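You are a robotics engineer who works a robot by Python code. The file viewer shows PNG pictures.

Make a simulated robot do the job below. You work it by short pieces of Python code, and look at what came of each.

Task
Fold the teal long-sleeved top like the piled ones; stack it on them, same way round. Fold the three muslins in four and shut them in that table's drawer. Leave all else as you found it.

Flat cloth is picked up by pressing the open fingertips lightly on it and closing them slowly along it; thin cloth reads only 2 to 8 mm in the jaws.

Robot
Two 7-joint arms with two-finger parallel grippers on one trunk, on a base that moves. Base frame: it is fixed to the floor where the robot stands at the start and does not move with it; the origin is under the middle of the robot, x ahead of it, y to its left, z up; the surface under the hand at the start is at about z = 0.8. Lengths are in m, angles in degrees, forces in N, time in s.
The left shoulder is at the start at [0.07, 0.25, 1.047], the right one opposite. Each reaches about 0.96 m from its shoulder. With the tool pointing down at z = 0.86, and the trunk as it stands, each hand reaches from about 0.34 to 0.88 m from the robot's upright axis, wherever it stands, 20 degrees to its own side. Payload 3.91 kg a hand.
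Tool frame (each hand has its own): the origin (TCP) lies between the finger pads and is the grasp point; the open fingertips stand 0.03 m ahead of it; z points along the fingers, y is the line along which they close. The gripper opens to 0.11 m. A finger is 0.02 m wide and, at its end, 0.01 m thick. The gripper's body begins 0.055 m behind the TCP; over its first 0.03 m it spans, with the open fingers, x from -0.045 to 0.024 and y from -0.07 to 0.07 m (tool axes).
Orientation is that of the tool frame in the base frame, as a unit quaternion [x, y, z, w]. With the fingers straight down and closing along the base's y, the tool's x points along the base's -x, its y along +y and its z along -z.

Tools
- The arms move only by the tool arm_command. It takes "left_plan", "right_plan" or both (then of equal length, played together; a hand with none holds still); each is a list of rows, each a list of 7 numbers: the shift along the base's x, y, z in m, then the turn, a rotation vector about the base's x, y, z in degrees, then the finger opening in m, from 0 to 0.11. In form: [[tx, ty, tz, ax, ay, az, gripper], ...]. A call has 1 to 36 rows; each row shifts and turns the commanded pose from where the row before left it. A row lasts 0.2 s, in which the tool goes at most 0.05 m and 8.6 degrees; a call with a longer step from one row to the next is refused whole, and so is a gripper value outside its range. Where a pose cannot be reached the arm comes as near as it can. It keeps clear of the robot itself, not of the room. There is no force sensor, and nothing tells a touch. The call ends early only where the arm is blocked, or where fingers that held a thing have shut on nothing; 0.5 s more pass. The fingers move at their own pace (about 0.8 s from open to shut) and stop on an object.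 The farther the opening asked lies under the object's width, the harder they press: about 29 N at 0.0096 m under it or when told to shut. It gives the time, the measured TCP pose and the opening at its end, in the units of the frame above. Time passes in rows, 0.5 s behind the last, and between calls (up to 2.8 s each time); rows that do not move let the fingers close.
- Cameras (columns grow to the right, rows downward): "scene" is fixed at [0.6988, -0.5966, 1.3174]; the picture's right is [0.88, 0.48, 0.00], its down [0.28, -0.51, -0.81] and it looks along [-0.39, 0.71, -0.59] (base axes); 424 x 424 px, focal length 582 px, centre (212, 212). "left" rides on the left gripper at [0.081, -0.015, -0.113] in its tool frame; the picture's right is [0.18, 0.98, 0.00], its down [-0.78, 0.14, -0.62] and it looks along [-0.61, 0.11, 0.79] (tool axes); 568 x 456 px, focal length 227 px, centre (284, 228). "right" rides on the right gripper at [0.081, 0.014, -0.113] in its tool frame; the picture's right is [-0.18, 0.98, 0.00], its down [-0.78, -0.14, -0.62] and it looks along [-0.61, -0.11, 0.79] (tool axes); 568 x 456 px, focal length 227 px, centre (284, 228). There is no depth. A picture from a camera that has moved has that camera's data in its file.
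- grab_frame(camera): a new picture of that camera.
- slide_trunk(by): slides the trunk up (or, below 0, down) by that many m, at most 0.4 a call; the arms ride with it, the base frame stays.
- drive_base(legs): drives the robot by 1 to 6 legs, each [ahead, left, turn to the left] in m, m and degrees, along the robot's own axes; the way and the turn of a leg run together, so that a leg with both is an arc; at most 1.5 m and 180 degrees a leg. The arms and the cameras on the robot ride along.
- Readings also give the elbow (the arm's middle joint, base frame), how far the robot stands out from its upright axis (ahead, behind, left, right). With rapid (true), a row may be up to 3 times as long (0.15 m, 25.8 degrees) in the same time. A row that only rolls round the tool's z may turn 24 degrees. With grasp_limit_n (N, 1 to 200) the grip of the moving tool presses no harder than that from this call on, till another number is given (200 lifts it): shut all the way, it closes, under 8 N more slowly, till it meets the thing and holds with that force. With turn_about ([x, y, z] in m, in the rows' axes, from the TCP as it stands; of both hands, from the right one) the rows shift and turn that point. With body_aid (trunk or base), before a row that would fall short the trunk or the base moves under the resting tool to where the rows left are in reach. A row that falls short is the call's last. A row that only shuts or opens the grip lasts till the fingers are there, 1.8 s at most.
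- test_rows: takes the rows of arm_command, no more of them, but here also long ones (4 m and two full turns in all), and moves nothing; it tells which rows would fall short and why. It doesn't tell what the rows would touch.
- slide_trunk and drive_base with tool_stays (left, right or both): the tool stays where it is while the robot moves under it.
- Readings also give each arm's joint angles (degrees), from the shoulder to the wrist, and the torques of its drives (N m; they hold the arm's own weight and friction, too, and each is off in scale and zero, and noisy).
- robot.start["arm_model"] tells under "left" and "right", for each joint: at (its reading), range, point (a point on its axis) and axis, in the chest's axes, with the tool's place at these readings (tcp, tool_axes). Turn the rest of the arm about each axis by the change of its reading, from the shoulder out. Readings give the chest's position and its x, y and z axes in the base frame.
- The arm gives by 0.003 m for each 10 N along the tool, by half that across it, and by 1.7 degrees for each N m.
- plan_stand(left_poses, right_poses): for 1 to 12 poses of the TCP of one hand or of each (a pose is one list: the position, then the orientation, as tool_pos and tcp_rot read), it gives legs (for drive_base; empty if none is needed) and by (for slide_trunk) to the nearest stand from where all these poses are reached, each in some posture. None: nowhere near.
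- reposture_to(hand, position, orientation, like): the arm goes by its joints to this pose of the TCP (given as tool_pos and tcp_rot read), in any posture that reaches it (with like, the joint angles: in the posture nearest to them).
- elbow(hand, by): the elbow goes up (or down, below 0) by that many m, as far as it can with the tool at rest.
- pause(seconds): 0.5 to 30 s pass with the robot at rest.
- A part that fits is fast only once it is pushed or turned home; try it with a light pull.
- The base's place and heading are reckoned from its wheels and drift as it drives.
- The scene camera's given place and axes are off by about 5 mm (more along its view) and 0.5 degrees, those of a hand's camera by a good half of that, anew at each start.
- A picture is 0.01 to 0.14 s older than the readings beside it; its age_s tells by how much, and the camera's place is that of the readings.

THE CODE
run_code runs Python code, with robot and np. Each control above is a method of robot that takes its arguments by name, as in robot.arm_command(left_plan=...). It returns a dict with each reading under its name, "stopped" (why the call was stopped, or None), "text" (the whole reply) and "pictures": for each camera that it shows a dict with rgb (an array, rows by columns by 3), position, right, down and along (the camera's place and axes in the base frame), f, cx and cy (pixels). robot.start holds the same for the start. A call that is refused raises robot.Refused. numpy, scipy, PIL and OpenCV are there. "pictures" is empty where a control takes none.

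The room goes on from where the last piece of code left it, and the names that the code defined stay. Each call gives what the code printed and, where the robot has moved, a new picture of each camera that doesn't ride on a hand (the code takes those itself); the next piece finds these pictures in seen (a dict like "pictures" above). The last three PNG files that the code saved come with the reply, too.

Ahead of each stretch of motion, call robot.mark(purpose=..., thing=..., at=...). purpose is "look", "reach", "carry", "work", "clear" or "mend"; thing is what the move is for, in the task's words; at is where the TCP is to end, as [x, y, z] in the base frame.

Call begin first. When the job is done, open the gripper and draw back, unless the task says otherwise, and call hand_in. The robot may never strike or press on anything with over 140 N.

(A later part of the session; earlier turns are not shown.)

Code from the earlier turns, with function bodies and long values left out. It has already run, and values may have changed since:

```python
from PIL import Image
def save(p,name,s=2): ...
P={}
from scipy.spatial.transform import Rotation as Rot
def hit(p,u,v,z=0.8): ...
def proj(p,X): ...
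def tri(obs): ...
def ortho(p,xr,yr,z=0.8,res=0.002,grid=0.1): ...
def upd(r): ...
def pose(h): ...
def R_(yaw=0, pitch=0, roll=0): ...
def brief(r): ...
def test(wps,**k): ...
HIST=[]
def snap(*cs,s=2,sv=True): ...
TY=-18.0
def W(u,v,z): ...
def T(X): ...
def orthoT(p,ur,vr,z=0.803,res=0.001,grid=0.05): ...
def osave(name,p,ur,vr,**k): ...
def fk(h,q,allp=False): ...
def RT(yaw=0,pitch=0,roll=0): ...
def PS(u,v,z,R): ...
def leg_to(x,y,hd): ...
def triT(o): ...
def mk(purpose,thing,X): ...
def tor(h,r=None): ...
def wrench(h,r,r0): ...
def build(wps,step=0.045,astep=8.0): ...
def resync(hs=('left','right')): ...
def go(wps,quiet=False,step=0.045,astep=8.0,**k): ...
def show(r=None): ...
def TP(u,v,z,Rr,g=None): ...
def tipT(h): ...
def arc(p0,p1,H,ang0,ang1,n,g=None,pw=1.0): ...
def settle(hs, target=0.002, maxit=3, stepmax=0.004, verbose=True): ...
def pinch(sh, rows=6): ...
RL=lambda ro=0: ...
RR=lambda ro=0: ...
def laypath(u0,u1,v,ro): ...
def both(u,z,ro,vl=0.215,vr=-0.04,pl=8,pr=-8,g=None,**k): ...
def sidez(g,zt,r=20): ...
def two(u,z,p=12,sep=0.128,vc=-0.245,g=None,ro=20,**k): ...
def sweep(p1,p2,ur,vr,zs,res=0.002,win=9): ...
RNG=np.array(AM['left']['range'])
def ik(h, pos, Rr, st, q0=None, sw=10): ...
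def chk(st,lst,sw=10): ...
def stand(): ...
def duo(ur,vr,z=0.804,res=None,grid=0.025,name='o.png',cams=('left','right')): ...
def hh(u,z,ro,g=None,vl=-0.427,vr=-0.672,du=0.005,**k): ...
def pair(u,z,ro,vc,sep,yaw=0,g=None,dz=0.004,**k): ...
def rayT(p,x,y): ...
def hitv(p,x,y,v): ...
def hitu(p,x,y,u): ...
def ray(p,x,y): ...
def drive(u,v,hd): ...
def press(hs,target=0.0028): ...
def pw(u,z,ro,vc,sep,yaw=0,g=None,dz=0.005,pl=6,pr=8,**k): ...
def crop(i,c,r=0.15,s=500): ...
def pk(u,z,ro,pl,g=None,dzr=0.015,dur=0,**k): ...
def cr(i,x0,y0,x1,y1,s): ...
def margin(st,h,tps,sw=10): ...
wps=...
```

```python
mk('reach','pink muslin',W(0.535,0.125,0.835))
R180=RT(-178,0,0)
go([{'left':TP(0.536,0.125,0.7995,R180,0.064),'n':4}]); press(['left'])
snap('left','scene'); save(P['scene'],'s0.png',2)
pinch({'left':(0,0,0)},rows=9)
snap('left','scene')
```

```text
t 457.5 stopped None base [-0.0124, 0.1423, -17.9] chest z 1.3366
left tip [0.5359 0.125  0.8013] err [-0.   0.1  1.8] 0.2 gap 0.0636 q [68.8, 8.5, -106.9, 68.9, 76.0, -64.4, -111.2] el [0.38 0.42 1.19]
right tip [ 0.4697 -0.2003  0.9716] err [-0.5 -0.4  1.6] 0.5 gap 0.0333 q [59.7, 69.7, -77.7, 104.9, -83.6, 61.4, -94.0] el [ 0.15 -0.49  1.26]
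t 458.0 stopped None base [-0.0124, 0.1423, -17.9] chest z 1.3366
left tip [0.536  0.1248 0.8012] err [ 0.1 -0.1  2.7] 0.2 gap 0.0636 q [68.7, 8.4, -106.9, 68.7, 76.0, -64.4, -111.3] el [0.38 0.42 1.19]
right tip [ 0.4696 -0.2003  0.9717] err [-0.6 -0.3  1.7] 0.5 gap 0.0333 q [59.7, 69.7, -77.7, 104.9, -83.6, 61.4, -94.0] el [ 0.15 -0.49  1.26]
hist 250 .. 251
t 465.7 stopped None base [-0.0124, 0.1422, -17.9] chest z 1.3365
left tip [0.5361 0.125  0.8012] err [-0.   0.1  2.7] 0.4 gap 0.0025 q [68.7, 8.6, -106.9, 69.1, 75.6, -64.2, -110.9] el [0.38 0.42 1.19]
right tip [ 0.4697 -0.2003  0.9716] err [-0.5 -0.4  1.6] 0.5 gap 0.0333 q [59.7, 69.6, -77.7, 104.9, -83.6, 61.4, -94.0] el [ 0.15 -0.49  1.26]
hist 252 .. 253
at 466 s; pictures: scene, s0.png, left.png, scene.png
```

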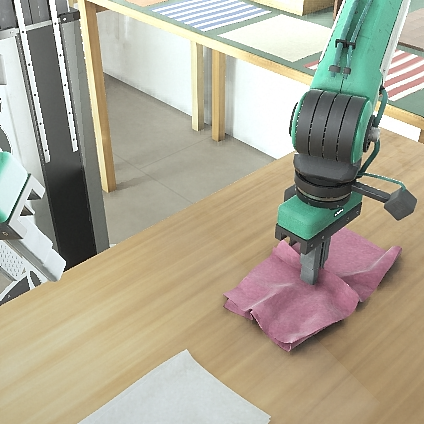

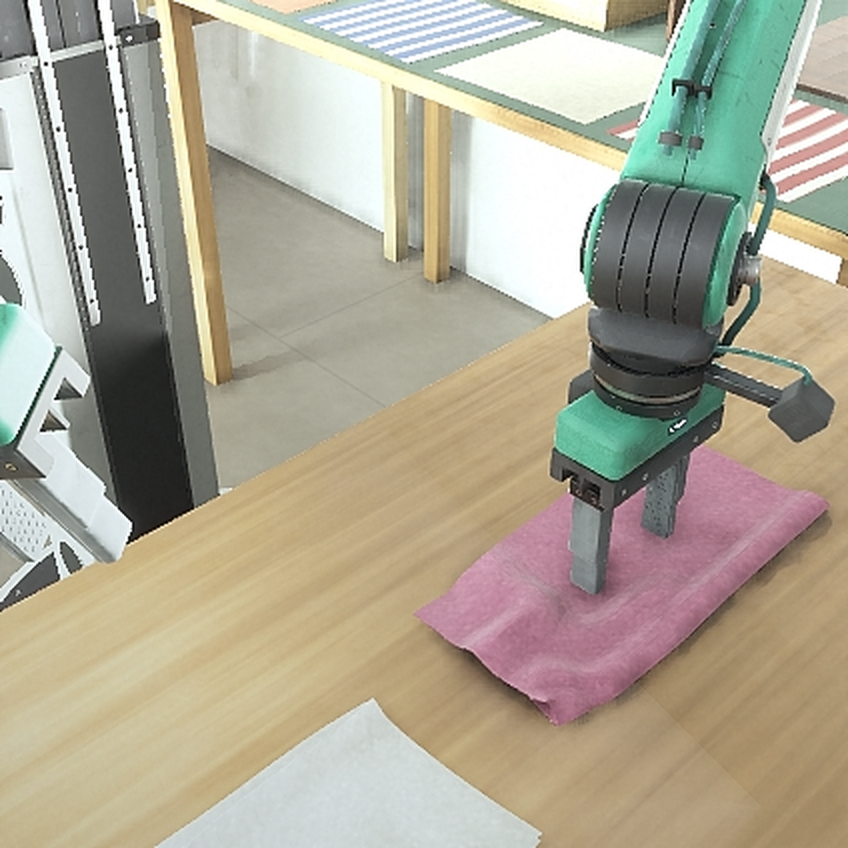

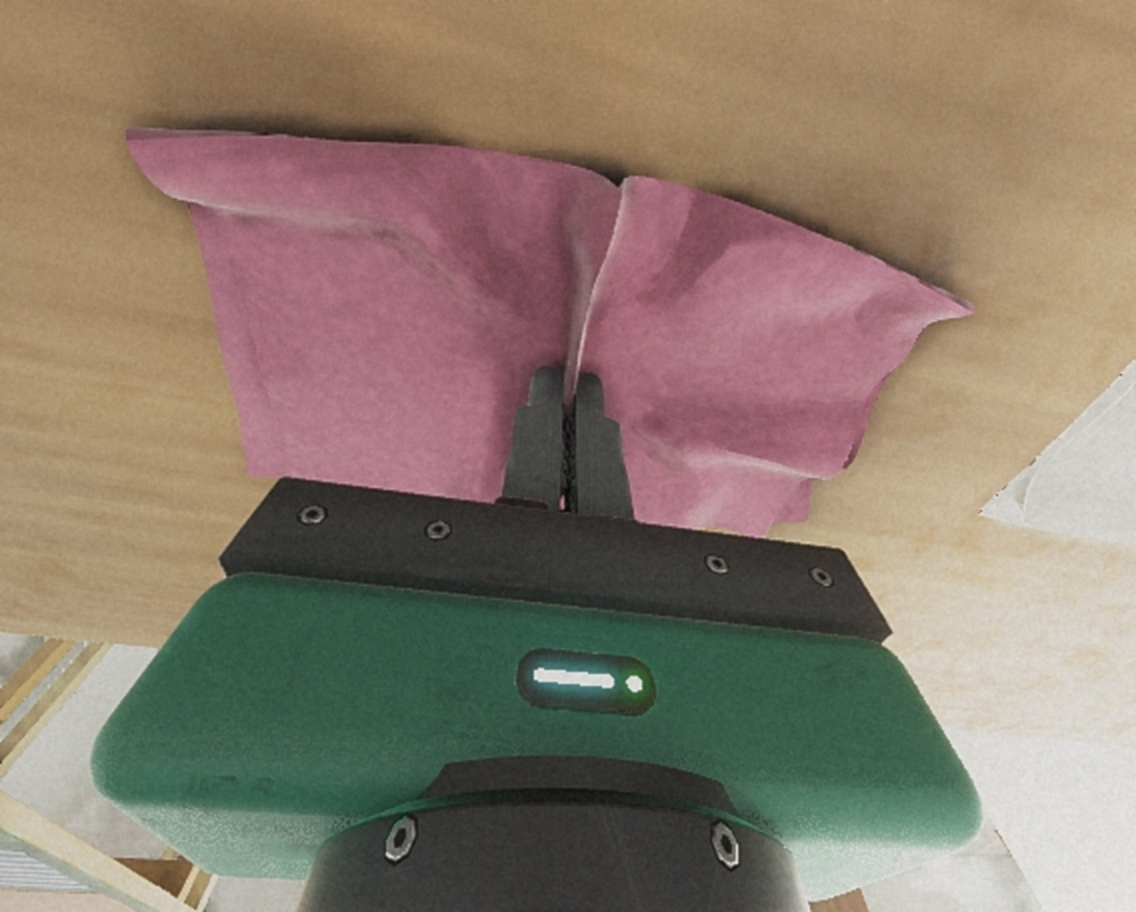

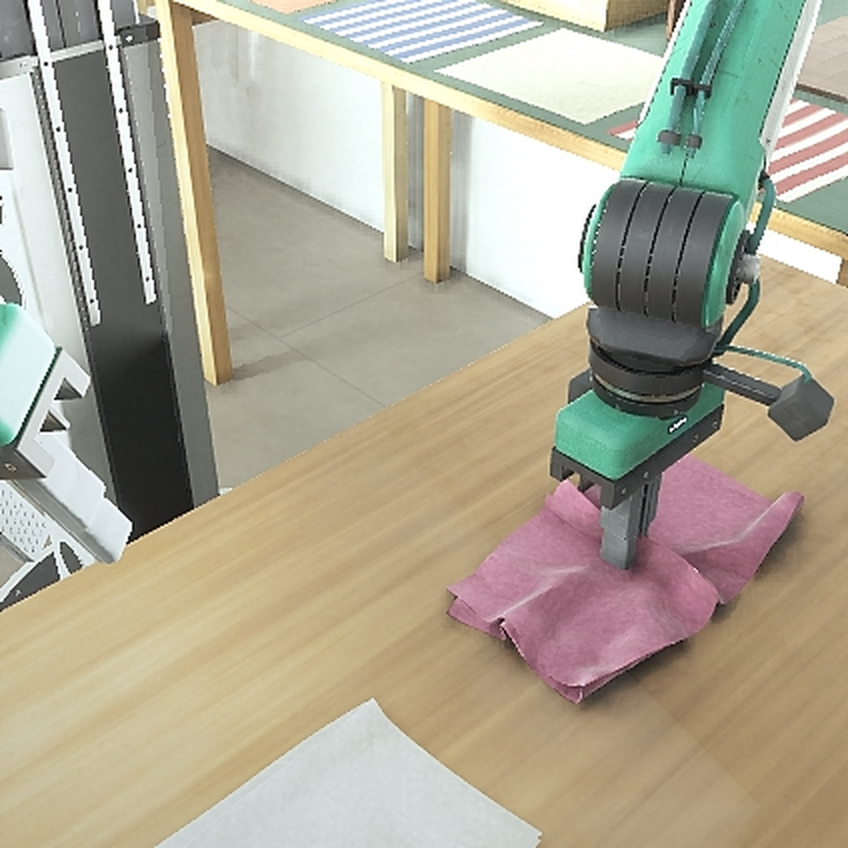

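```python
mk('work','pink muslin',W(0.535,0.125,1.0))
go([{'left':TP(0.536,0.125,0.87,R180),'n':4}])
snap('left','right','scene')
```

```text
t 467.0 stopped None base [-0.0124, 0.1423, -17.9] chest z 1.3364
left tip [0.536  0.1254 0.8717] err [-0.   0.5  1.7] 0.3 gap 0.0025 q [74.8, 11.6, -105.1, 77.4, 78.3, -69.2, -107.8] el [0.39 0.44 1.23]
right tip [ 0.4698 -0.2004  0.9716] err [-0.4 -0.4  1.6] 0.5 gap 0.0333 q [59.7, 69.7, -77.7, 104.9, -83.5, 61.4, -94.0] el [ 0.15 -0.49  1.26]
hist 254 .. 256
at 467 s; pictures: scene, left.png, right.png, scene.png
```

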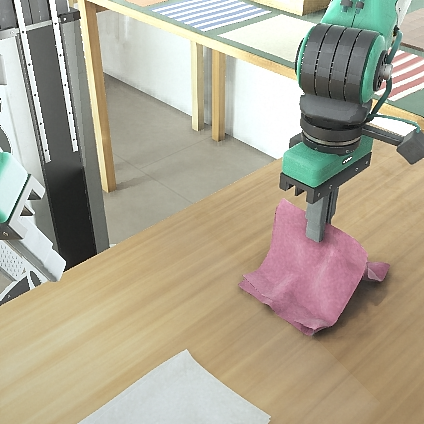

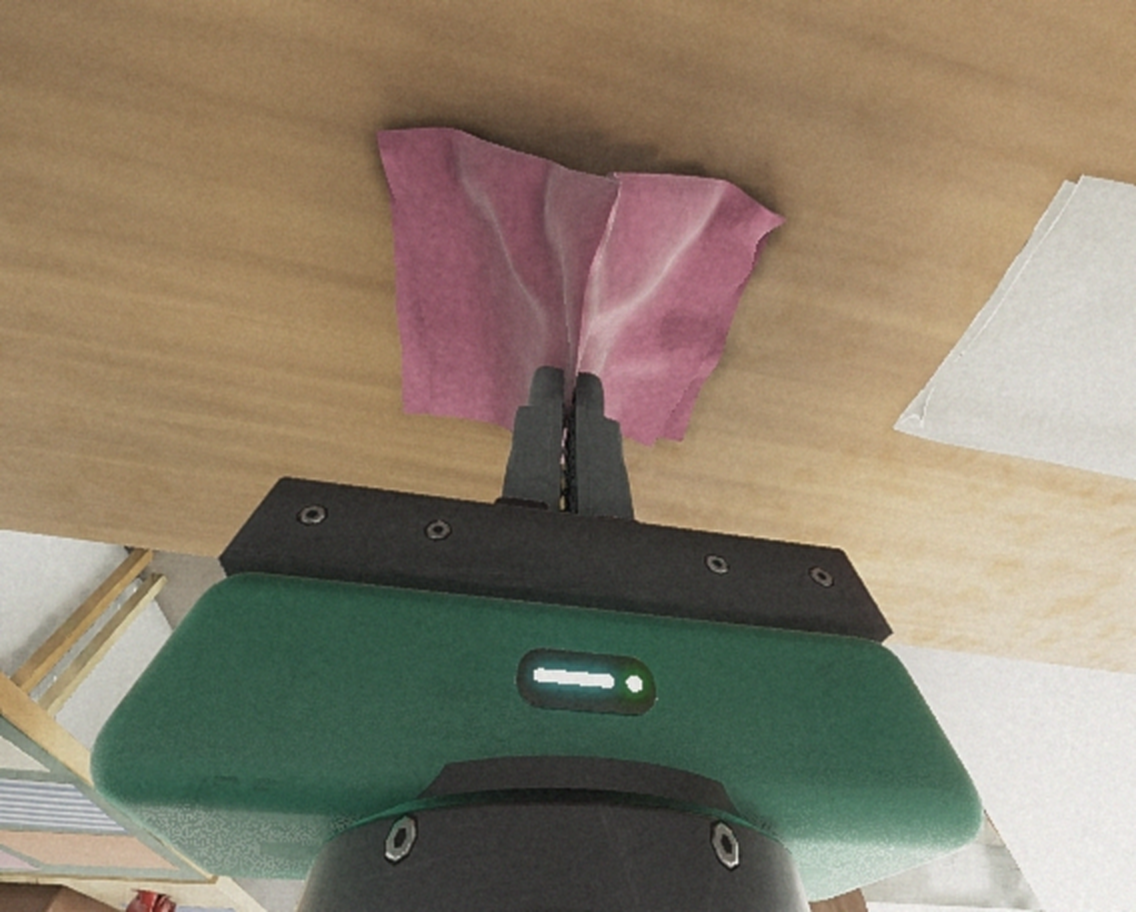

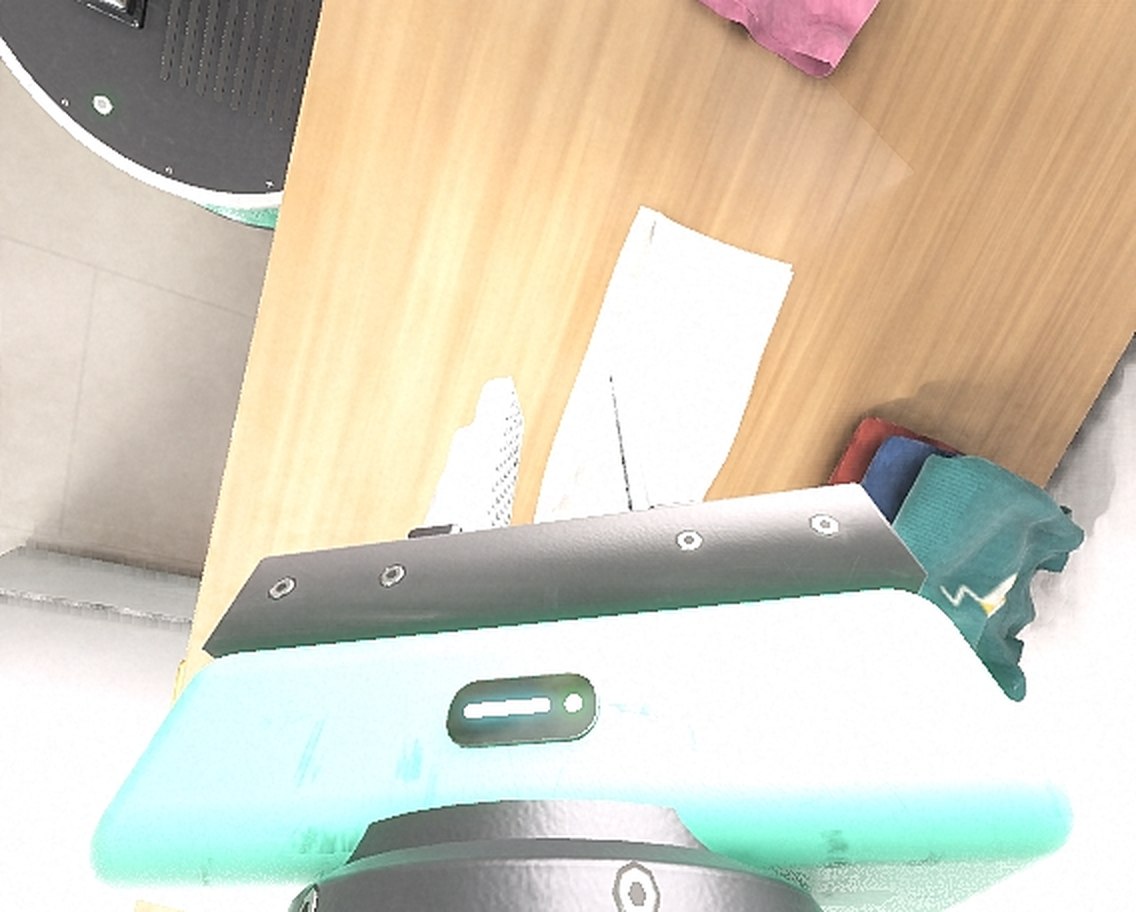

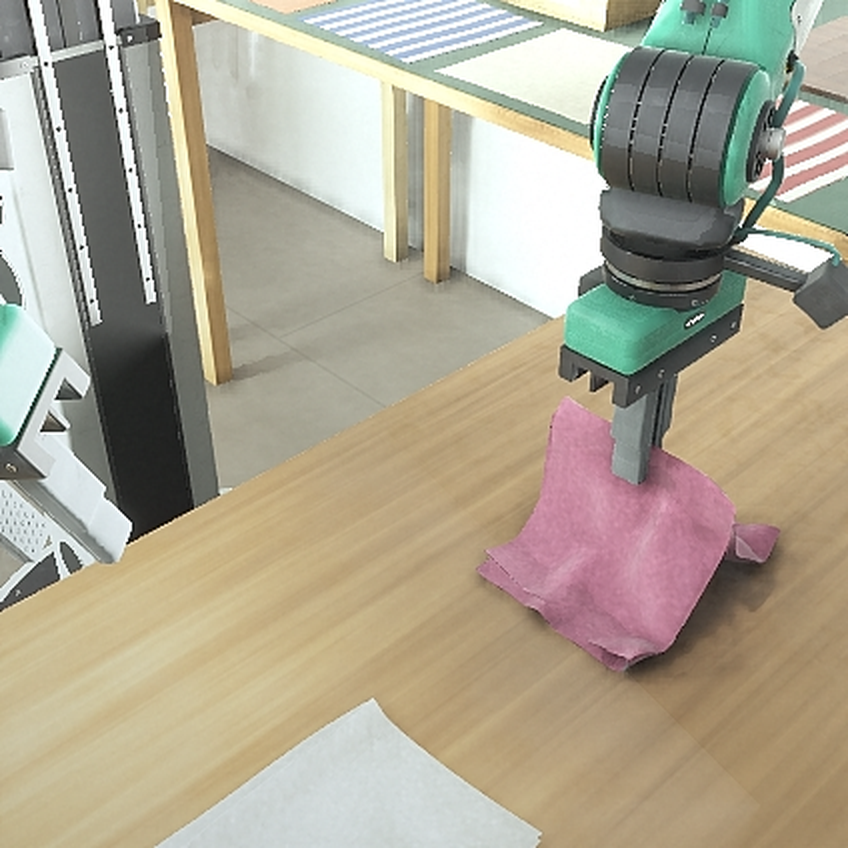

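```python
show()
print(stand())
```

```text
t 467.0 stopped None base [-0.0124, 0.1423, -17.9] chest z 1.3364
left tip [0.536  0.1254 0.8717] err [-0.   0.5  1.7] 0.3 gap 0.0025 q [74.8, 11.6, -105.1, 77.4, 78.3, -69.2, -107.8] el [0.39 0.44 1.23]
right tip [ 0.4698 -0.2004  0.9716] err [-0.4 -0.4  1.6] 0.5 gap 0.0333 q [59.7, 69.7, -77.7, 104.9, -83.5, 61.4, -94.0] el [ 0.15 -0.49  1.26]
(np.float64(-0.055766219101614924), np.float64(0.13150353153855102), 0.10000000000000142, 1.3364)
at 467 s; pictures: none, as the robot has not moved
```

```python
print(R180.as_rotvec(degrees=True))
mk('work','pink muslin',TP(0.536,0.125,1.0,R180)[0])
r=go([{'left':TP(0.536,0.125,1.0,R180,0.0),'n':5}])
snap('left','right','scene')
```

```text
[178.24825237 -25.05115817   0.        ]
t 468.5 stopped None base [-0.0124, 0.1423, -17.9] chest z 1.3361
left tip [0.5354 0.1253 1.0012] err [-0.6  0.4  1.2] 0.4 gap 0.0025 q [85.2, 14.9, -100.2, 86.9, 85.6, -78.0, -105.1] el [0.4  0.47 1.3 ]
right tip [ 0.4697 -0.2005  0.9715] err [-0.4 -0.6  1.5] 0.5 gap 0.0333 q [59.7, 69.7, -77.7, 104.9, -83.5, 61.5, -94.0] el [ 0.15 -0.49  1.26]
hist 257 .. 259
at 469 s; pictures: scene, left.png, right.png, scene.png
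```

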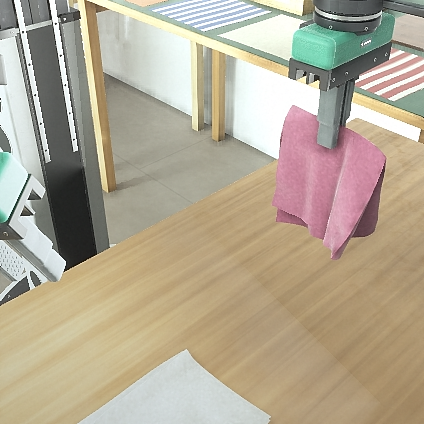

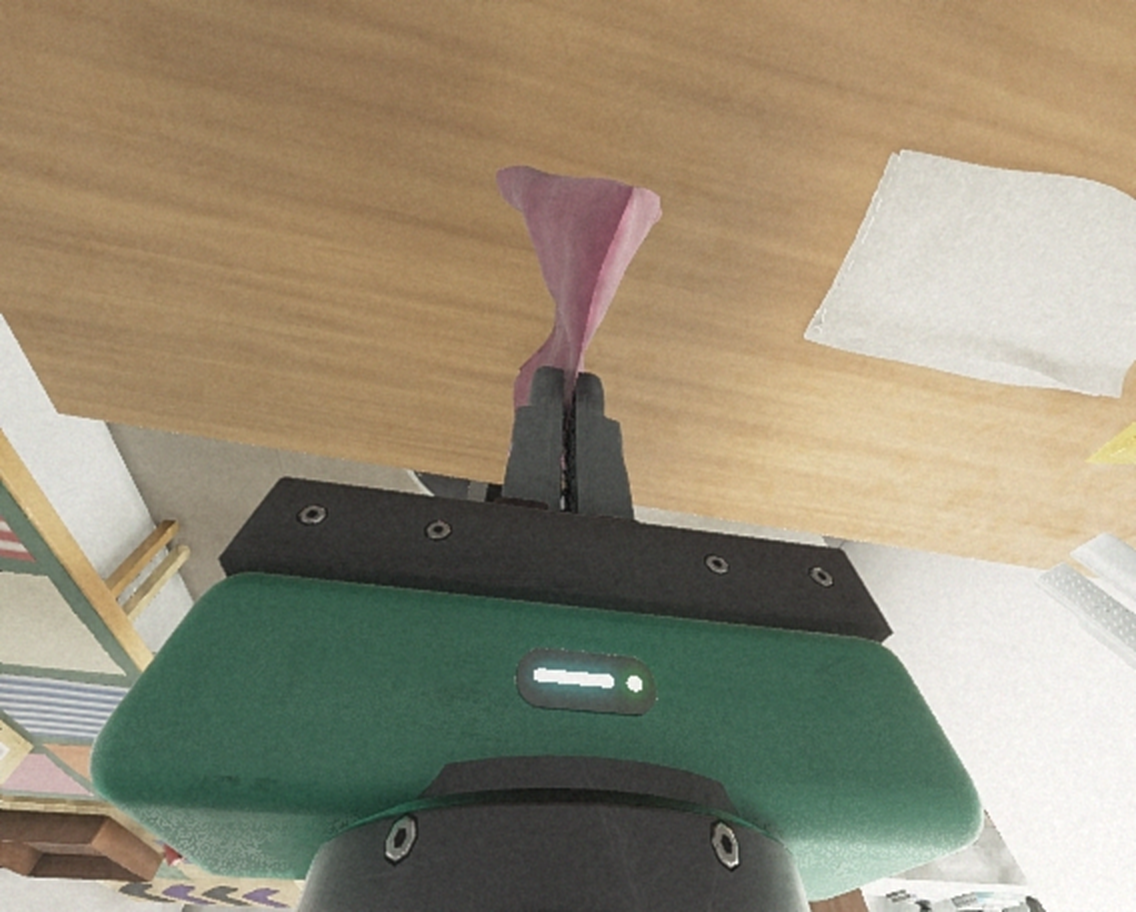

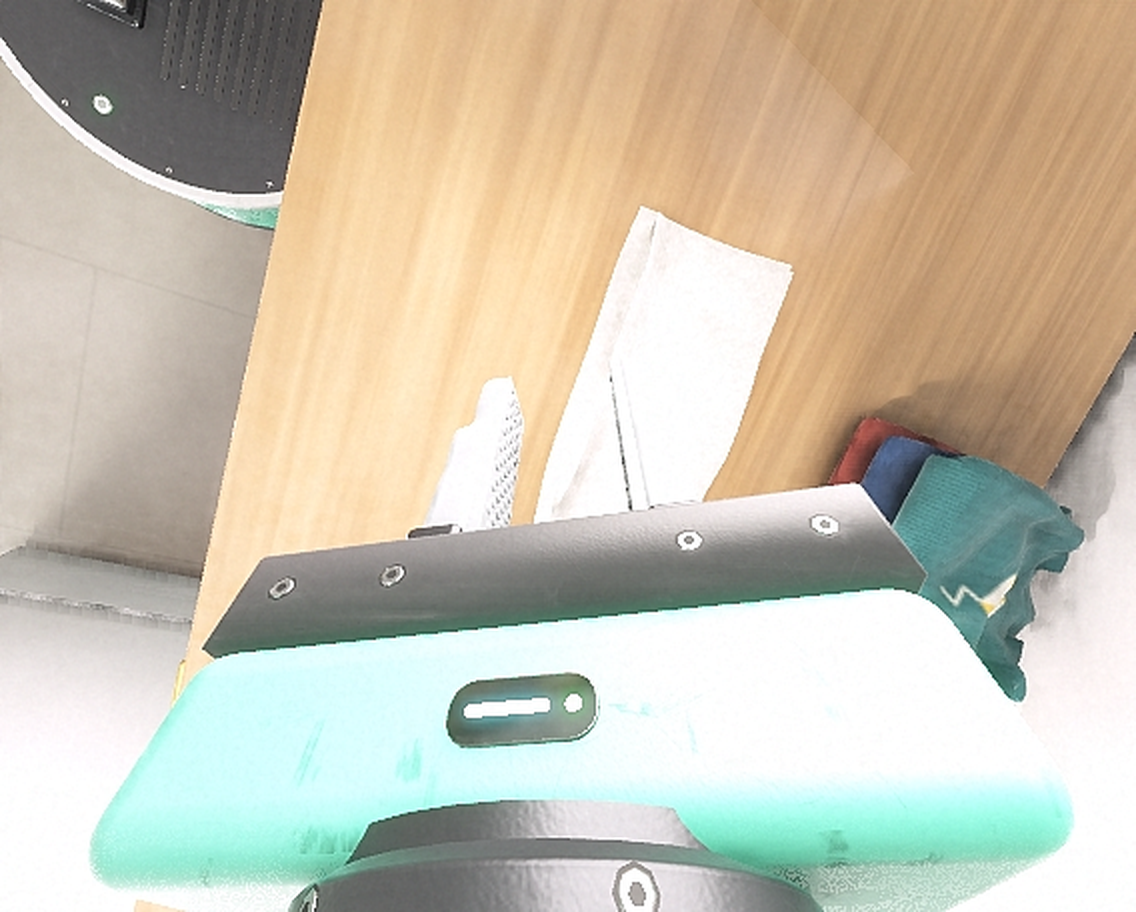

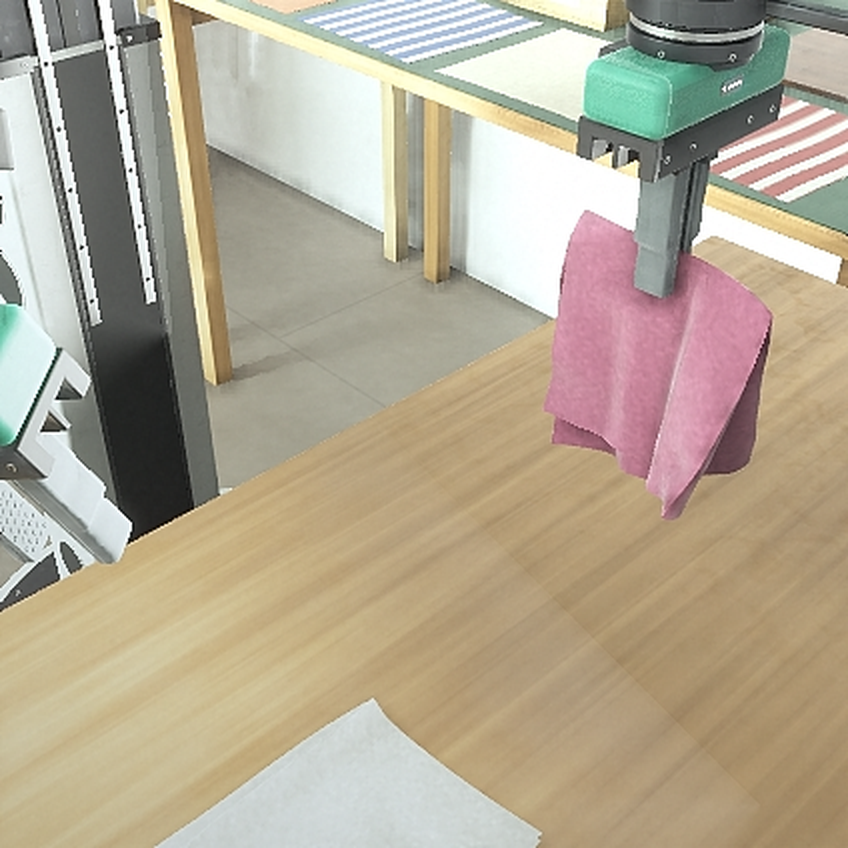

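```python
p=P['scene']
im=Image.fromarray(p['rgb'][90:280,250:410]).resize((960,1140),Image.BICUBIC); im.save('z.png')
for nm,(x,y) in dict(topnear=(587,210),botnear=(546,408),botnear2=(553,442),botfar=(668,519),botfar2=(750,468),topfar=(772,318)).items():
    print(nm,np.round(hitv(p,x/2,y/2,0.125),3) if True else '')
```

```text
topnear [0.476 0.125 1.032]
botnear [0.457 0.125 0.886]
botnear2 [0.465 0.125 0.864]
botfar [0.559 0.125 0.856]
botfar2 [0.605 0.125 0.922]
topfar [0.6   0.125 1.015]
at 469 s; pictures: z.png
```

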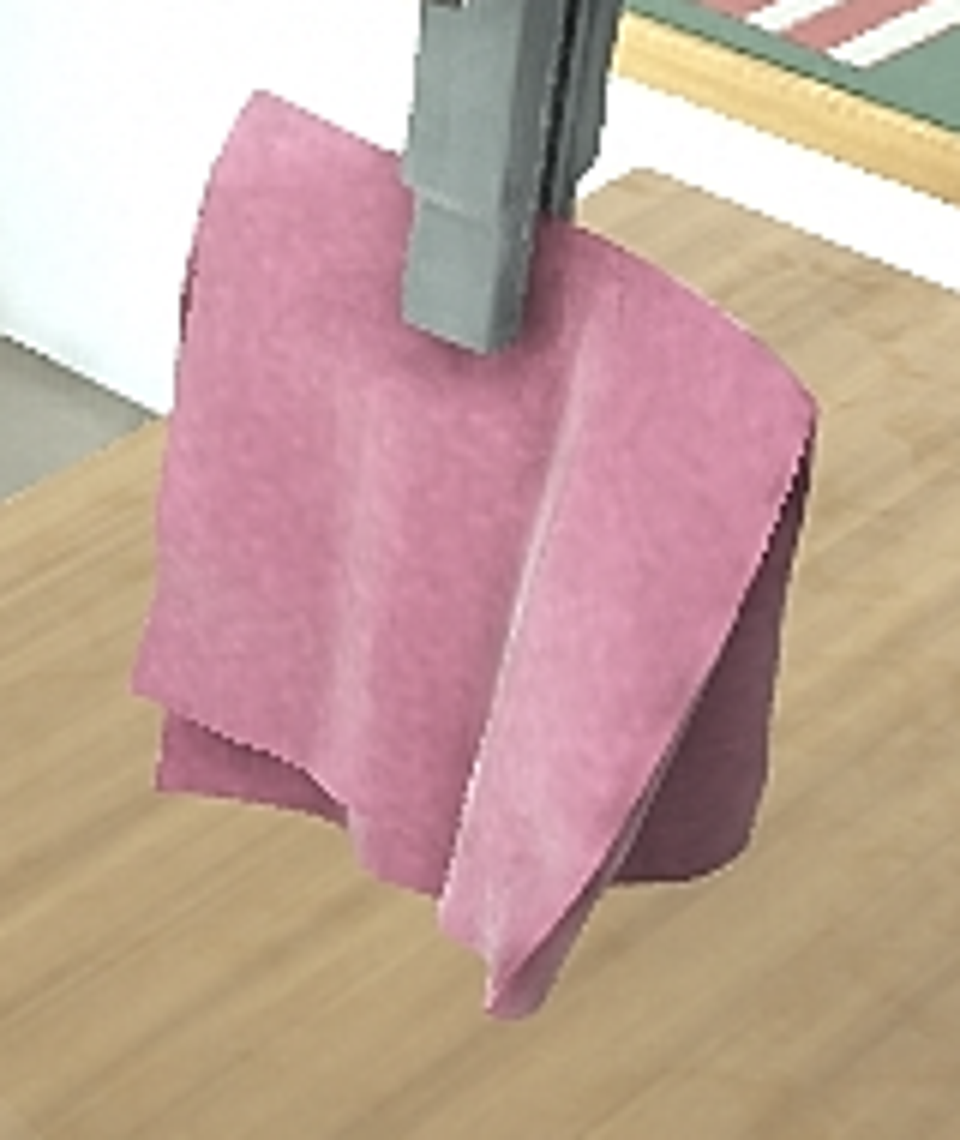

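```python
DS=(0.05,-0.13,-77,1.15)
RH=RT(-90,5,45)
chk(DS,[('pre','right',TP(0.21,-0.626,0.78,RH)),('handle','right',TP(0.28,-0.626,0.709,RH)),('p.1','right',TP(0.18,-0.626,0.709,RH)),('p.2','right',TP(0.08,-0.626,0.709,RH)),('p.28','right',TP(0.0,-0.626,0.709,RH)),
 ('wait','left',TP(0.45,-0.62,1.0,RT(-180,0,0))),('over','left',TP(0.17,-0.74,0.92,RT(-180,0,0))),('lay','left',TP(0.17,-0.63,0.70,RT(-180,0,35))),('lay2','left',TP(0.17,-0.48,0.70,RT(-180,0,35))),('yel','left',TP(0.52,-0.55,0.803,RT(-180,0,0))),('wh','left',TP(0.575,-0.21,0.803,RT(-180,0,0)))])
```

```text
pre        right err 0.000 margin  32(J5) q [  79   31 -112  110 -132   26  -64] el [-0.29 -0.63  1.08] sw 10 wr [ 0.06 -0.61  0.93]
handle     right err 0.000 margin  24(J5) q [  74   18 -114   95 -140   22  -56] el [-0.2  -0.63  1.04] sw 10 wr [ 0.13 -0.61  0.86]
p.1        right err 0.000 margin  25(J5) q [  72   33 -113  105 -139   21  -65] el [-0.3  -0.61  1.04] sw 10 wr [ 0.03 -0.61  0.86]
p.2        right err 0.000 margin  33(J4) q [  66   49 -108  111 -125   19  -89] el [-0.4  -0.56  1.03] sw 10 wr [-0.07 -0.61  0.86]
p.28       right err 0.000 margin  31(J4) q [  57   60  -98  113 -104   20 -118] el [-0.47 -0.5   1.03] sw 10 wr [-0.15 -0.61  0.86]
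wait       left  err 0.000 margin  28(J6) q [ 110   51 -107  104  102  -87  -53] el [ 0.66 -0.31  1.24] sw 10 wr [ 0.45 -0.62  1.22]
over       left  err 0.000 margin  32(J6) q [  95   11 -100   80   97  -83  -36] el [ 0.46 -0.51  1.18] sw 10 wr [ 0.17 -0.74  1.14]
lay        left  err 0.000 margin  28(J3) q [  75   19 -119  110   25  -69   13] el [ 0.5  -0.47  1.04] sw 10 wr [ 0.17 -0.5   0.88]
lay2       left  err 0.000 margin  16(J4) q [  74   16 -131  128   16  -85   32] el [ 0.48 -0.48  1.03] sw 10 wr [ 0.17 -0.35  0.88]
yel        left  err 0.000 margin  35(J4) q [  85   65 -104  109   82  -74  -57] el [ 0.7  -0.24  1.13] sw 10 wr [ 0.52 -0.55  1.02]
wh         left  err 0.000 margin   4(J4) q [  94  125 -120  140   68  -75  -84] el [0.59 0.15 1.13] sw 10 wr [ 0.57 -0.21  1.02]
at 469 s; pictures: none, as the robot has not moved
```

```python
c=[]
for i,(cn,p) in enumerate(HIST):
    if cn=='scene': continue
    ok=0;pts=[]
    for X in [W(-0.5,-0.55,0.0),W(-0.5,-0.55,1.0),W(-0.3,-0.7,0.0),W(-0.3,-0.7,0.8)]:
        d=X-np.array(p['position']); z=d@np.array(p['along'])
        if z<=0: pts.append(None); continue
        x=p['cx']+p['f']*(d@np.array(p['right']))/z; y=p['cy']+p['f']*(d@np.array(p['down']))/z
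        pts.append((int(x),int(y)))
        if 0<x<568 and 0<y<456 and (y<270 or x<50 or x>520): ok+=1
    if ok>=2: c.append((ok,i,cn,pts))
for k in c: print(k)
```

```text
(2, 46, 'left', [(20, 151), (-399, 412), (78, 182), (-85, 336)])
(2, 48, 'left', [(12, 154), (-445, 448), (74, 186), (-99, 354)])
(2, 50, 'left', [(33, 164), (-265, 467), (96, 191), (-2, 356)])
(2, 53, 'left', [(11, 190), (-342, 628), (85, 213), (-9, 421)])
(2, 56, 'left', [(110, 171), (-74, 364), (152, 196), (68, 321)])
(2, 57, 'right', [(148, 227), (-20, 444), (188, 240), (116, 379)])
(2, 59, 'right', [(148, 227), (-20, 444), (188, 240), (116, 379)])
(2, 61, 'right', [(251, 190), (102, 303), (278, 214), (181, 306)])
(2, 63, 'right', [(251, 190), (101, 304), (278, 214), (181, 307)])
(2, 64, 'left', [(110, 171), (-75, 364), (151, 196), (68, 321)])
(2, 66, 'left', [(110, 171), (-75, 364), (151, 196), (68, 321)])
(2, 71, 'left', [(146, 235), (-7, 438), (184, 248), (115, 380)])
(2, 72, 'right', [(57, 140), (-490, 355), (109, 175), (-76, 305)])
(2, 74, 'left', [(120, 187), (-41, 390), (164, 201), (87, 336)])
(3, 76, 'left', [(75, 177), (-162, 413), (126, 197), (25, 343)])
(3, 82, 'left', [(54, 197), (-264, 552), (113, 221), (7, 408)])
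(3, 88, 'left', [(152, 187), (-150, 370), (186, 218), (45, 345)])
(2, 91, 'left', [(164, 192), (-122, 359), (195, 223), (54, 344)])
(2, 93, 'left', [(66, 168), (-561, 509), (116, 206), (-73, 382)])
(3, 115, 'right', [(133, 231), (-253, 507), (174, 255), (33, 417)])
(3, 117, 'left', [(99, 160), (-164, 411), (148, 189), (45, 340)])
(3, 119, 'left', [(141, 133), (-93, 247), (173, 165), (46, 253)])
(2, 153, 'right', [(1, 101), (-2186, 508), (74, 131), (-325, 289)])
(2, 164, 'left', [(68, 128), (-865, 340), (122, 167), (-108, 295)])
(2, 165, 'right', [(293, 251), (304, 491), (314, 223), (341, 384)])
(2, 167, 'right', [(13, 98), (-4793, 936), (90, 130), (-360, 314)])
(2, 169, 'right', [(14, 97), (-5165, 989), (91, 129), (-358, 314)])
(2, 170, 'left', [(55, 64), (-1415, 148), (117, 114), (-151, 215)])
(2, 171, 'right', [(64, 87), (-933, 256), (128, 116), (-116, 220)])
(2, 172, 'left', [(170, 79), (-351, 77), (204, 123), (-28, 171)])
(2, 173, 'right', [(165, 65), (-257, 144), (208, 96), (-5, 173)])
(2, 174, 'left', [(93, 68), (-999, 80), (142, 116), (-177, 194)])
(2, 175, 'right', [(97, 81), (-624, 210), (150, 111), (-123, 214)])
(2, 176, 'left', [(123, 71), (-611, 74), (165, 117), (-102, 177)])
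(2, 177, 'right', [(125, 74), (-407, 171), (174, 104), (-59, 190)])
(2, 178, 'left', [(34, 144), (-3180, 324), (88, 185), (-319, 306)])
(2, 179, 'right', [(293, 254), (304, 481), (312, 227), (338, 382)])
(2, 180, 'right', [(83, 184), (-557, 622), (140, 189), (-65, 398)])
(2, 181, 'right', [(94, 192), (-454, 614), (150, 195), (-34, 403)])
(2, 182, 'right', [(41, 115), (-1545, 534), (110, 138), (-217, 304)])
(2, 183, 'right', [(33, 117), (-2381, 754), (105, 141), (-273, 334)])
(2, 184, 'right', [(29, 118), (-2326, 739), (101, 142), (-283, 335)])
(2, 185, 'left', [(33, 144), (-3173, 323), (88, 185), (-319, 306)])
(2, 187, 'left', [(10, 100), (-2112, 477), (81, 141), (-278, 300)])
(2, 188, 'right', [(47, 133), (-971, 496), (112, 151), (-165, 318)])
(2, 189, 'left', [(3, 116), (-2832, 770), (77, 154), (-322, 354)])
(2, 190, 'right', [(44, 152), (-1058, 628), (109, 167), (-185, 368)])
(2, 191, 'left', [(9, 119), (-2546, 744), (82, 156), (-302, 355)])
(2, 192, 'right', [(48, 151), (-1022, 618), (113, 166), (-176, 366)])
(2, 195, 'left', [(101, 65), (-863, 60), (148, 113), (-152, 180)])
(2, 196, 'right', [(107, 80), (-503, 201), (159, 110), (-88, 208)])
(2, 197, 'left', [(36, 170), (-2690, 364), (86, 208), (-326, 333)])
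(2, 198, 'right', [(299, 254), (316, 478), (319, 227), (350, 379)])
(2, 209, 'left', [(50, 194), (-903, 467), (98, 227), (-170, 376)])
(2, 210, 'right', [(25, 11), (-25617, -3798), (101, 69), (-324, 115)])
(2, 214, 'left', [(80, 185), (-375, 316), (119, 215), (-52, 310)])
(2, 215, 'right', [(37, 91), (-547, 185), (99, 112), (-78, 177)])
(3, 226, 'left', [(80, 29), (-12, 207), (134, 65), (86, 187)])
(2, 232, 'left', [(74, 229), (-305, 505), (117, 253), (-33, 415)])
(2, 235, 'left', [(107, 253), (-161, 561), (152, 270), (43, 450)])
(2, 236, 'right', [(166, 259), (4, 549), (209, 266), (147, 445)])
(3, 238, 'left', [(107, 252), (-160, 559), (151, 269), (43, 449)])
(2, 239, 'right', [(166, 259), (4, 550), (209, 267), (147, 445)])
(2, 241, 'left', [(110, 224), (-111, 445), (151, 243), (54, 382)])
(3, 242, 'right', [(162, 236), (23, 450), (202, 245), (144, 383)])
(2, 244, 'left', [(192, 192), (-18, 285), (214, 221), (87, 299)])
(2, 245, 'right', [(226, 186), (68, 305), (255, 208), (157, 303)])
(2, 247, 'left', [(354, 269), (423, 485), (387, 252), (463, 401)])
(2, 257, 'left', [(343, 265), (396, 457), (374, 248), (435, 382)])
at 469 s; pictures: none, as the robot has not moved
```

```python
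from PIL import ImageDraw
ims=[]
for i in (61,245,226,165):
    p=HIST[i][1]; im=Image.fromarray(p['rgb']).copy(); d=ImageDraw.Draw(im)
    for (u,v) in [(-0.5,-0.55),(-0.3,-0.7)]:
        zs=np.linspace(0,1.05,15); xy,w=proj(p,np.array([W(u,v,z) for z in zs]))
        d.line([tuple(a) for a,b in zip(xy,w) if b>0.05],fill=(255,0,0))
    ims.append(np.array(im))
Image.fromarray(np.vstack([np.hstack(ims[:2]),np.hstack(ims[2:])])).save('z.png')
```

```text
at 469 s; pictures: z.png
```

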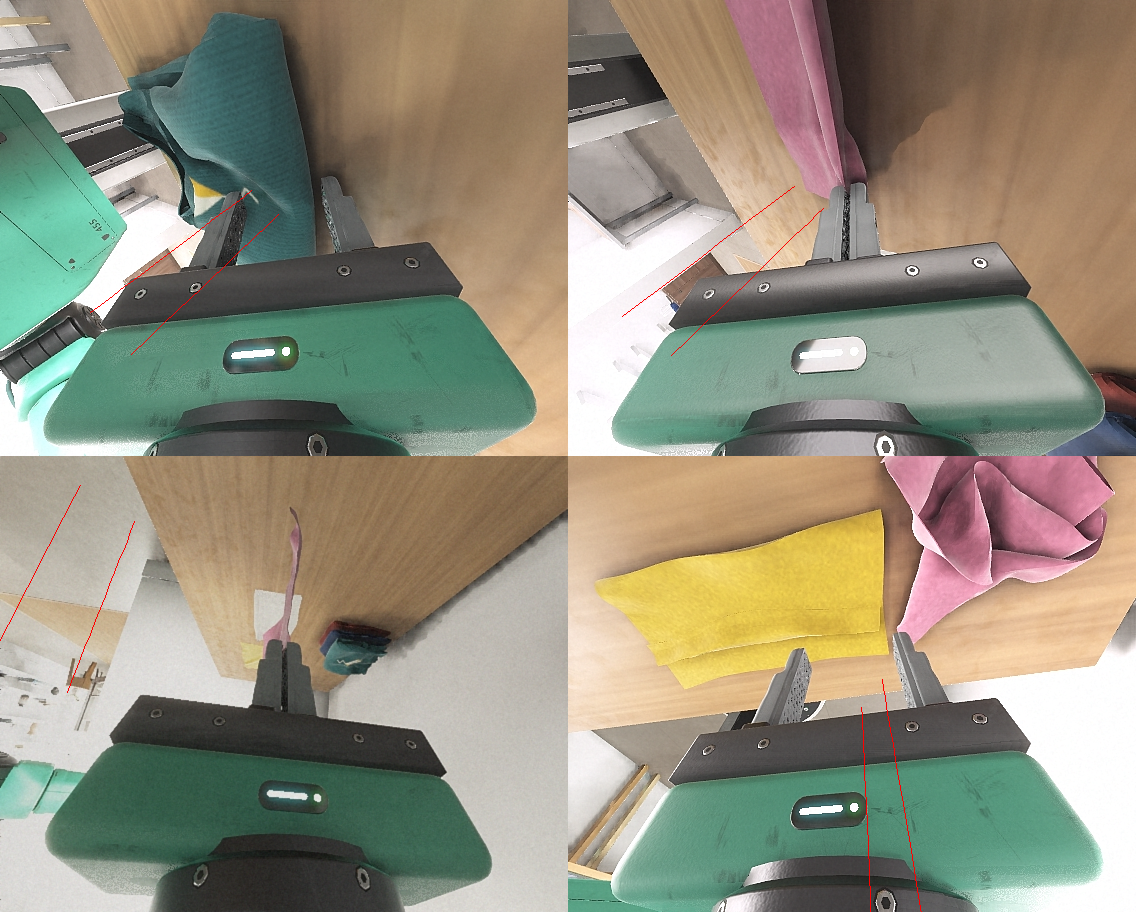

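```python
def rel(tp,sa,sb):
    # pose tp valid at stand sa -> the same pose relative to the chest at stand sb
    Ra=Rot.from_euler('z',TY+sa[2],degrees=True); Rb=Rot.from_euler('z',TY+sb[2],degrees=True)
    oa=W(sa[0],sa[1],sa[3]); ob=W(sb[0],sb[1],sb[3]); D=Rb*Ra.inv()
    return (ob+D.apply(tp[0]-oa),D*tp[1],tp[2])
st=stand()
Lw=rel(TP(0.44,-0.62,1.0,RT(-180,0,0),0.0),DS,st)
Rp=rel(TP(0.19,-0.626,0.79,RH,0.04),DS,st)
for nm,tp in (('L',Lw),('R',Rp)): print(nm,np.round(T(tp[0]),3),np.round(T(tp[1].apply([0,0,1])),2))
chk(st,[('Lw','left',Lw),('Rp','right',Rp)])
r=test([{'left':Lw,'right':Rp}])
```

```text
L [0.509 0.402 1.216] [ 0.  0. -1.]
R [0.452 0.137 0.997] [ 0.24  0.67 -0.7 ]
Lw         left  err 0.000 margin  28(J6) q [ 110   51 -106  104  102  -87  -51] el [0.26 0.68 1.42] sw 10 wr [0.51 0.4  1.41]
Rp         right err 0.000 margin  32(J4) q [  80   34 -111  112 -130   26  -66] el [ 0.35 -0.33  1.27] sw 10 wr [0.41 0.01 1.13]
10 rows: every row is in reach
at 469 s; pictures: scene
```

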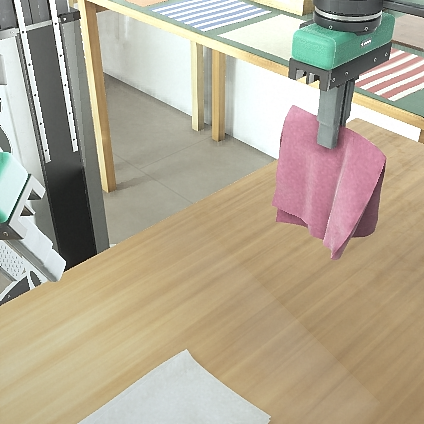

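```python
mk('reach','drawer handle',TP(0.28,-0.626,0.709,RH)[0])
r=go([{'left':Lw,'right':Rp,'n':12}])
if not r['stopped']:
    snap('scene',sv=False); save(P['scene'],'s1.png',2)
    r=drive(*DS[:3]); show()
    snap('left','right')
```

```text
t 473.1 stopped None base [-0.0124, 0.1423, -17.9] chest z 1.3375
left tip [0.5085 0.4028 1.1872] err [-0.4  0.7  1.1] 0.3 gap 0.0025 q [101.2, 52.5, -93.7, 106.1, 98.0, -92.9, -49.4] el [0.27 0.69 1.39]
right tip [0.4601 0.1583 0.978 ] err [1.  1.  1.8] 0.3 gap 0.0393 q [56.0, 37.1, -82.5, 113.6, -125.8, 43.2, -87.2] el [ 0.29 -0.34  1.16]
hist 260 .. 260
leg [  0.265  -0.15  -77.1  ] stopped None stand [ 4.900e-02 -1.280e-01 -7.860e+01  1.337e+00]
t 478.1 stopped None base [0.0071, -0.1366, -96.6] chest z 1.3374
left tip [ 0.4226 -0.6289  1.1872] err [0. 0. 0.] 0.0 gap 0.0025 q [101.2, 52.5, -93.7, 106.1, 98.0, -92.9, -49.3] el [ 0.66 -0.34  1.39]
right tip [ 0.1737 -0.6297  0.9773] err [0. 0. 0.] 0.0 gap 0.0393 q [56.0, 37.0, -82.5, 113.5, -125.9, 43.2, -87.2] el [-0.35 -0.56  1.16]
hist 261 .. 262
at 479 s; pictures: scene, s1.png, left.png, right.png
```

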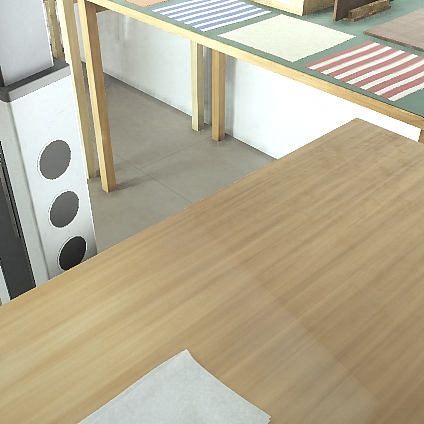

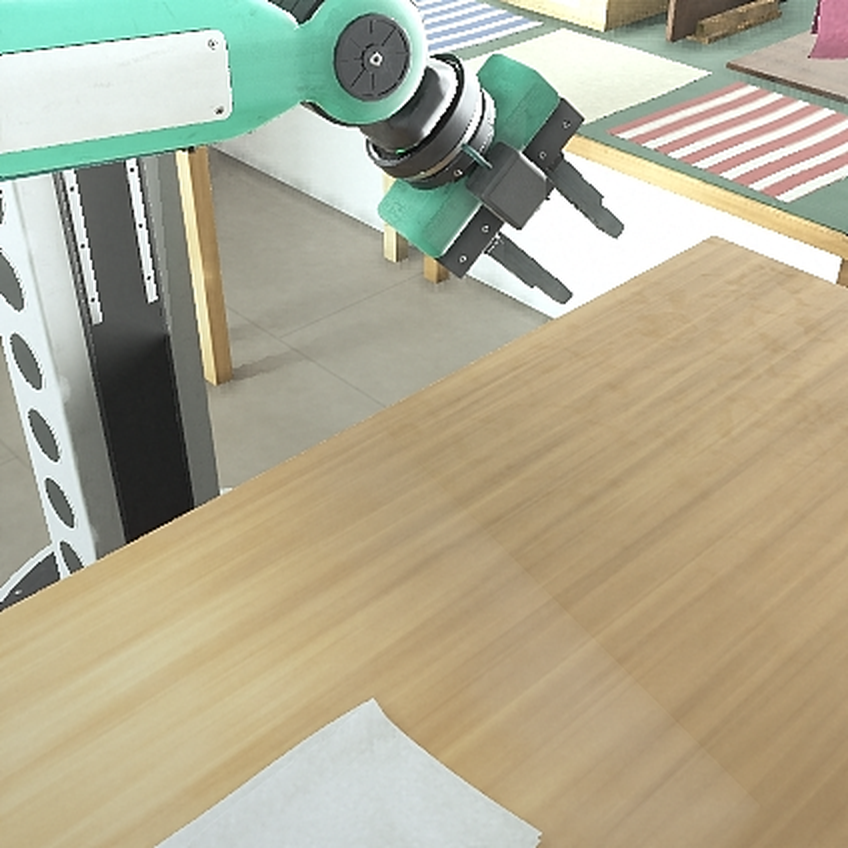

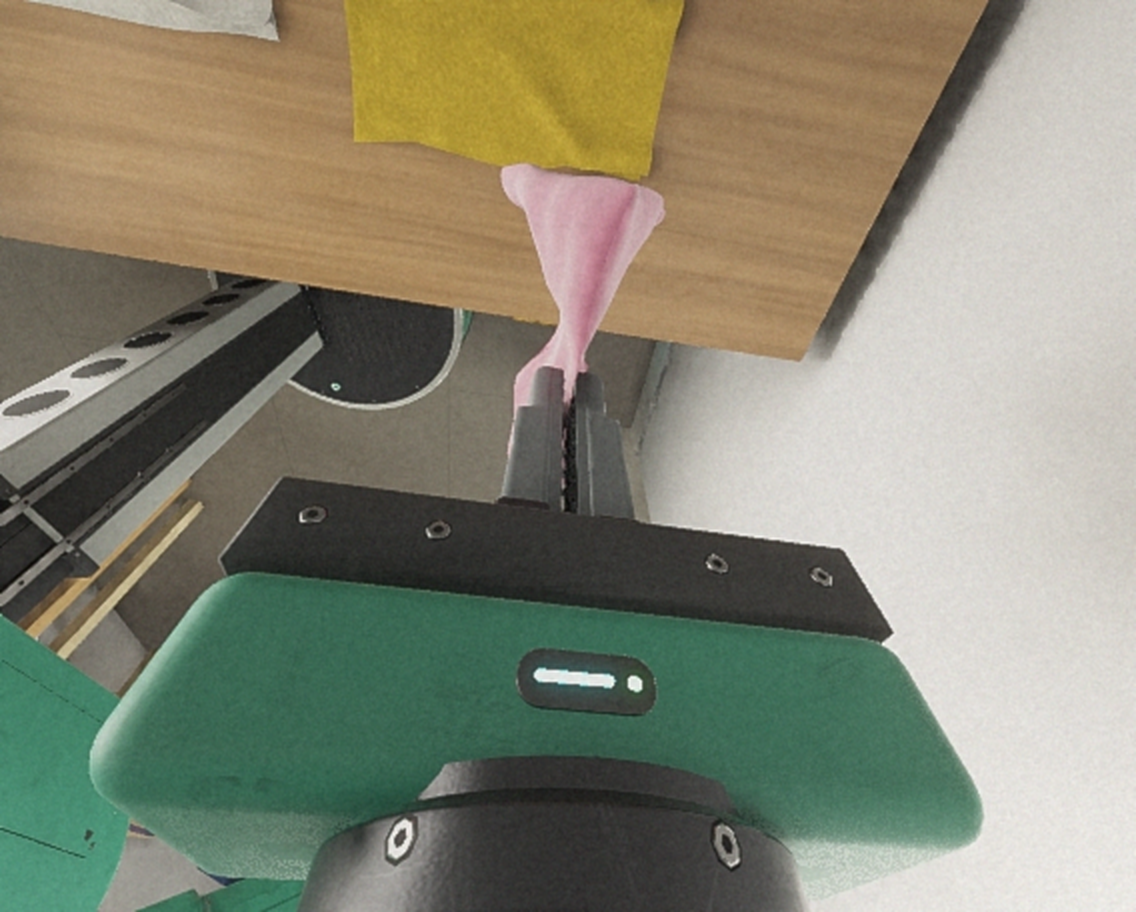

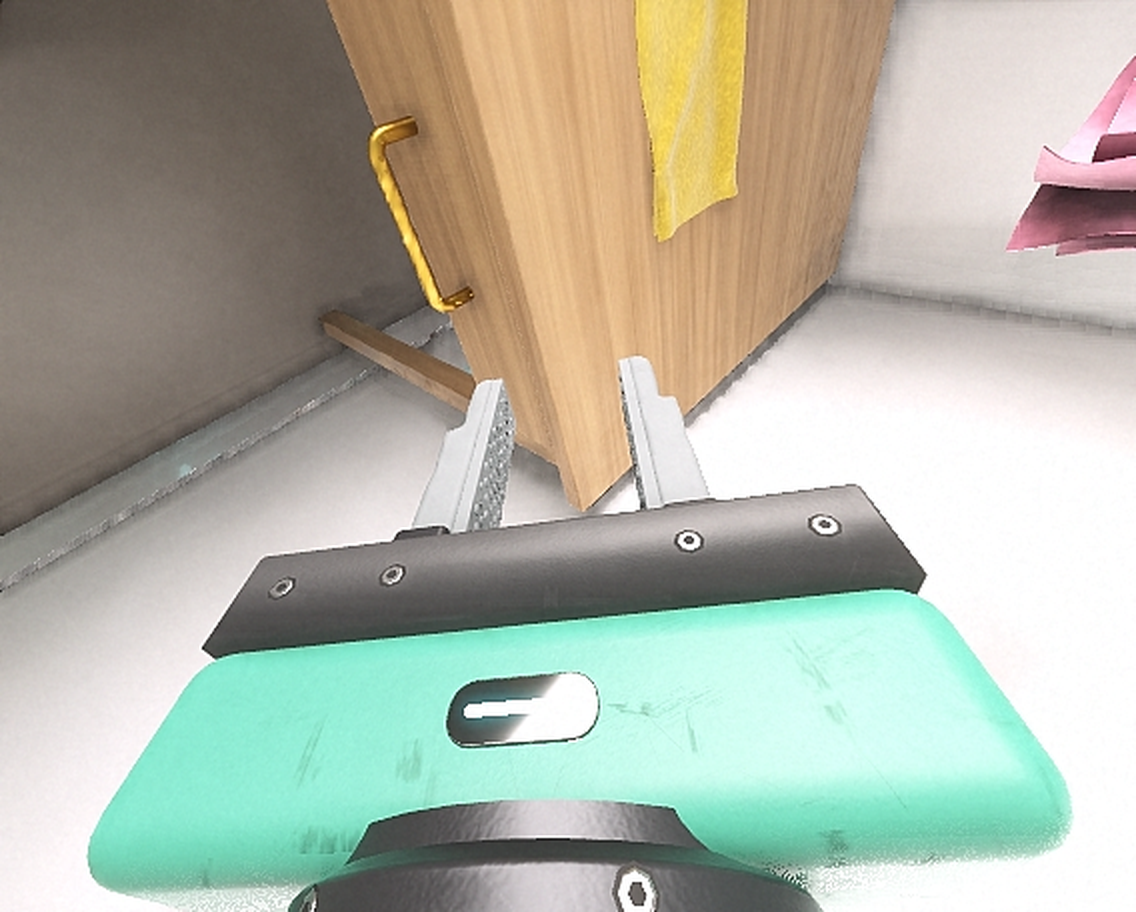

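```python
pR1=P['right']
r=upd(robot.slide_trunk(by=-0.187)); resync(); show()
snap('left','right')
```

```text
t 481.9 stopped None base [0.0071, -0.1366, -96.6] chest z 1.151
left tip [ 0.423  -0.6286  1.0009] err [0. 0. 0.] 0.0 gap 0.0025 q [101.1, 52.4, -93.5, 106.0, 97.9, -92.9, -49.4] el [ 0.66 -0.34  1.2 ]
right tip [ 0.1737 -0.6289  0.7915] err [0. 0. 0.] 0.0 gap 0.0393 q [55.9, 37.1, -82.4, 113.6, -125.9, 43.2, -87.3] el [-0.35 -0.56  0.97]
hist 263 .. 264
at 482 s; pictures: scene, left.png, right.png
```

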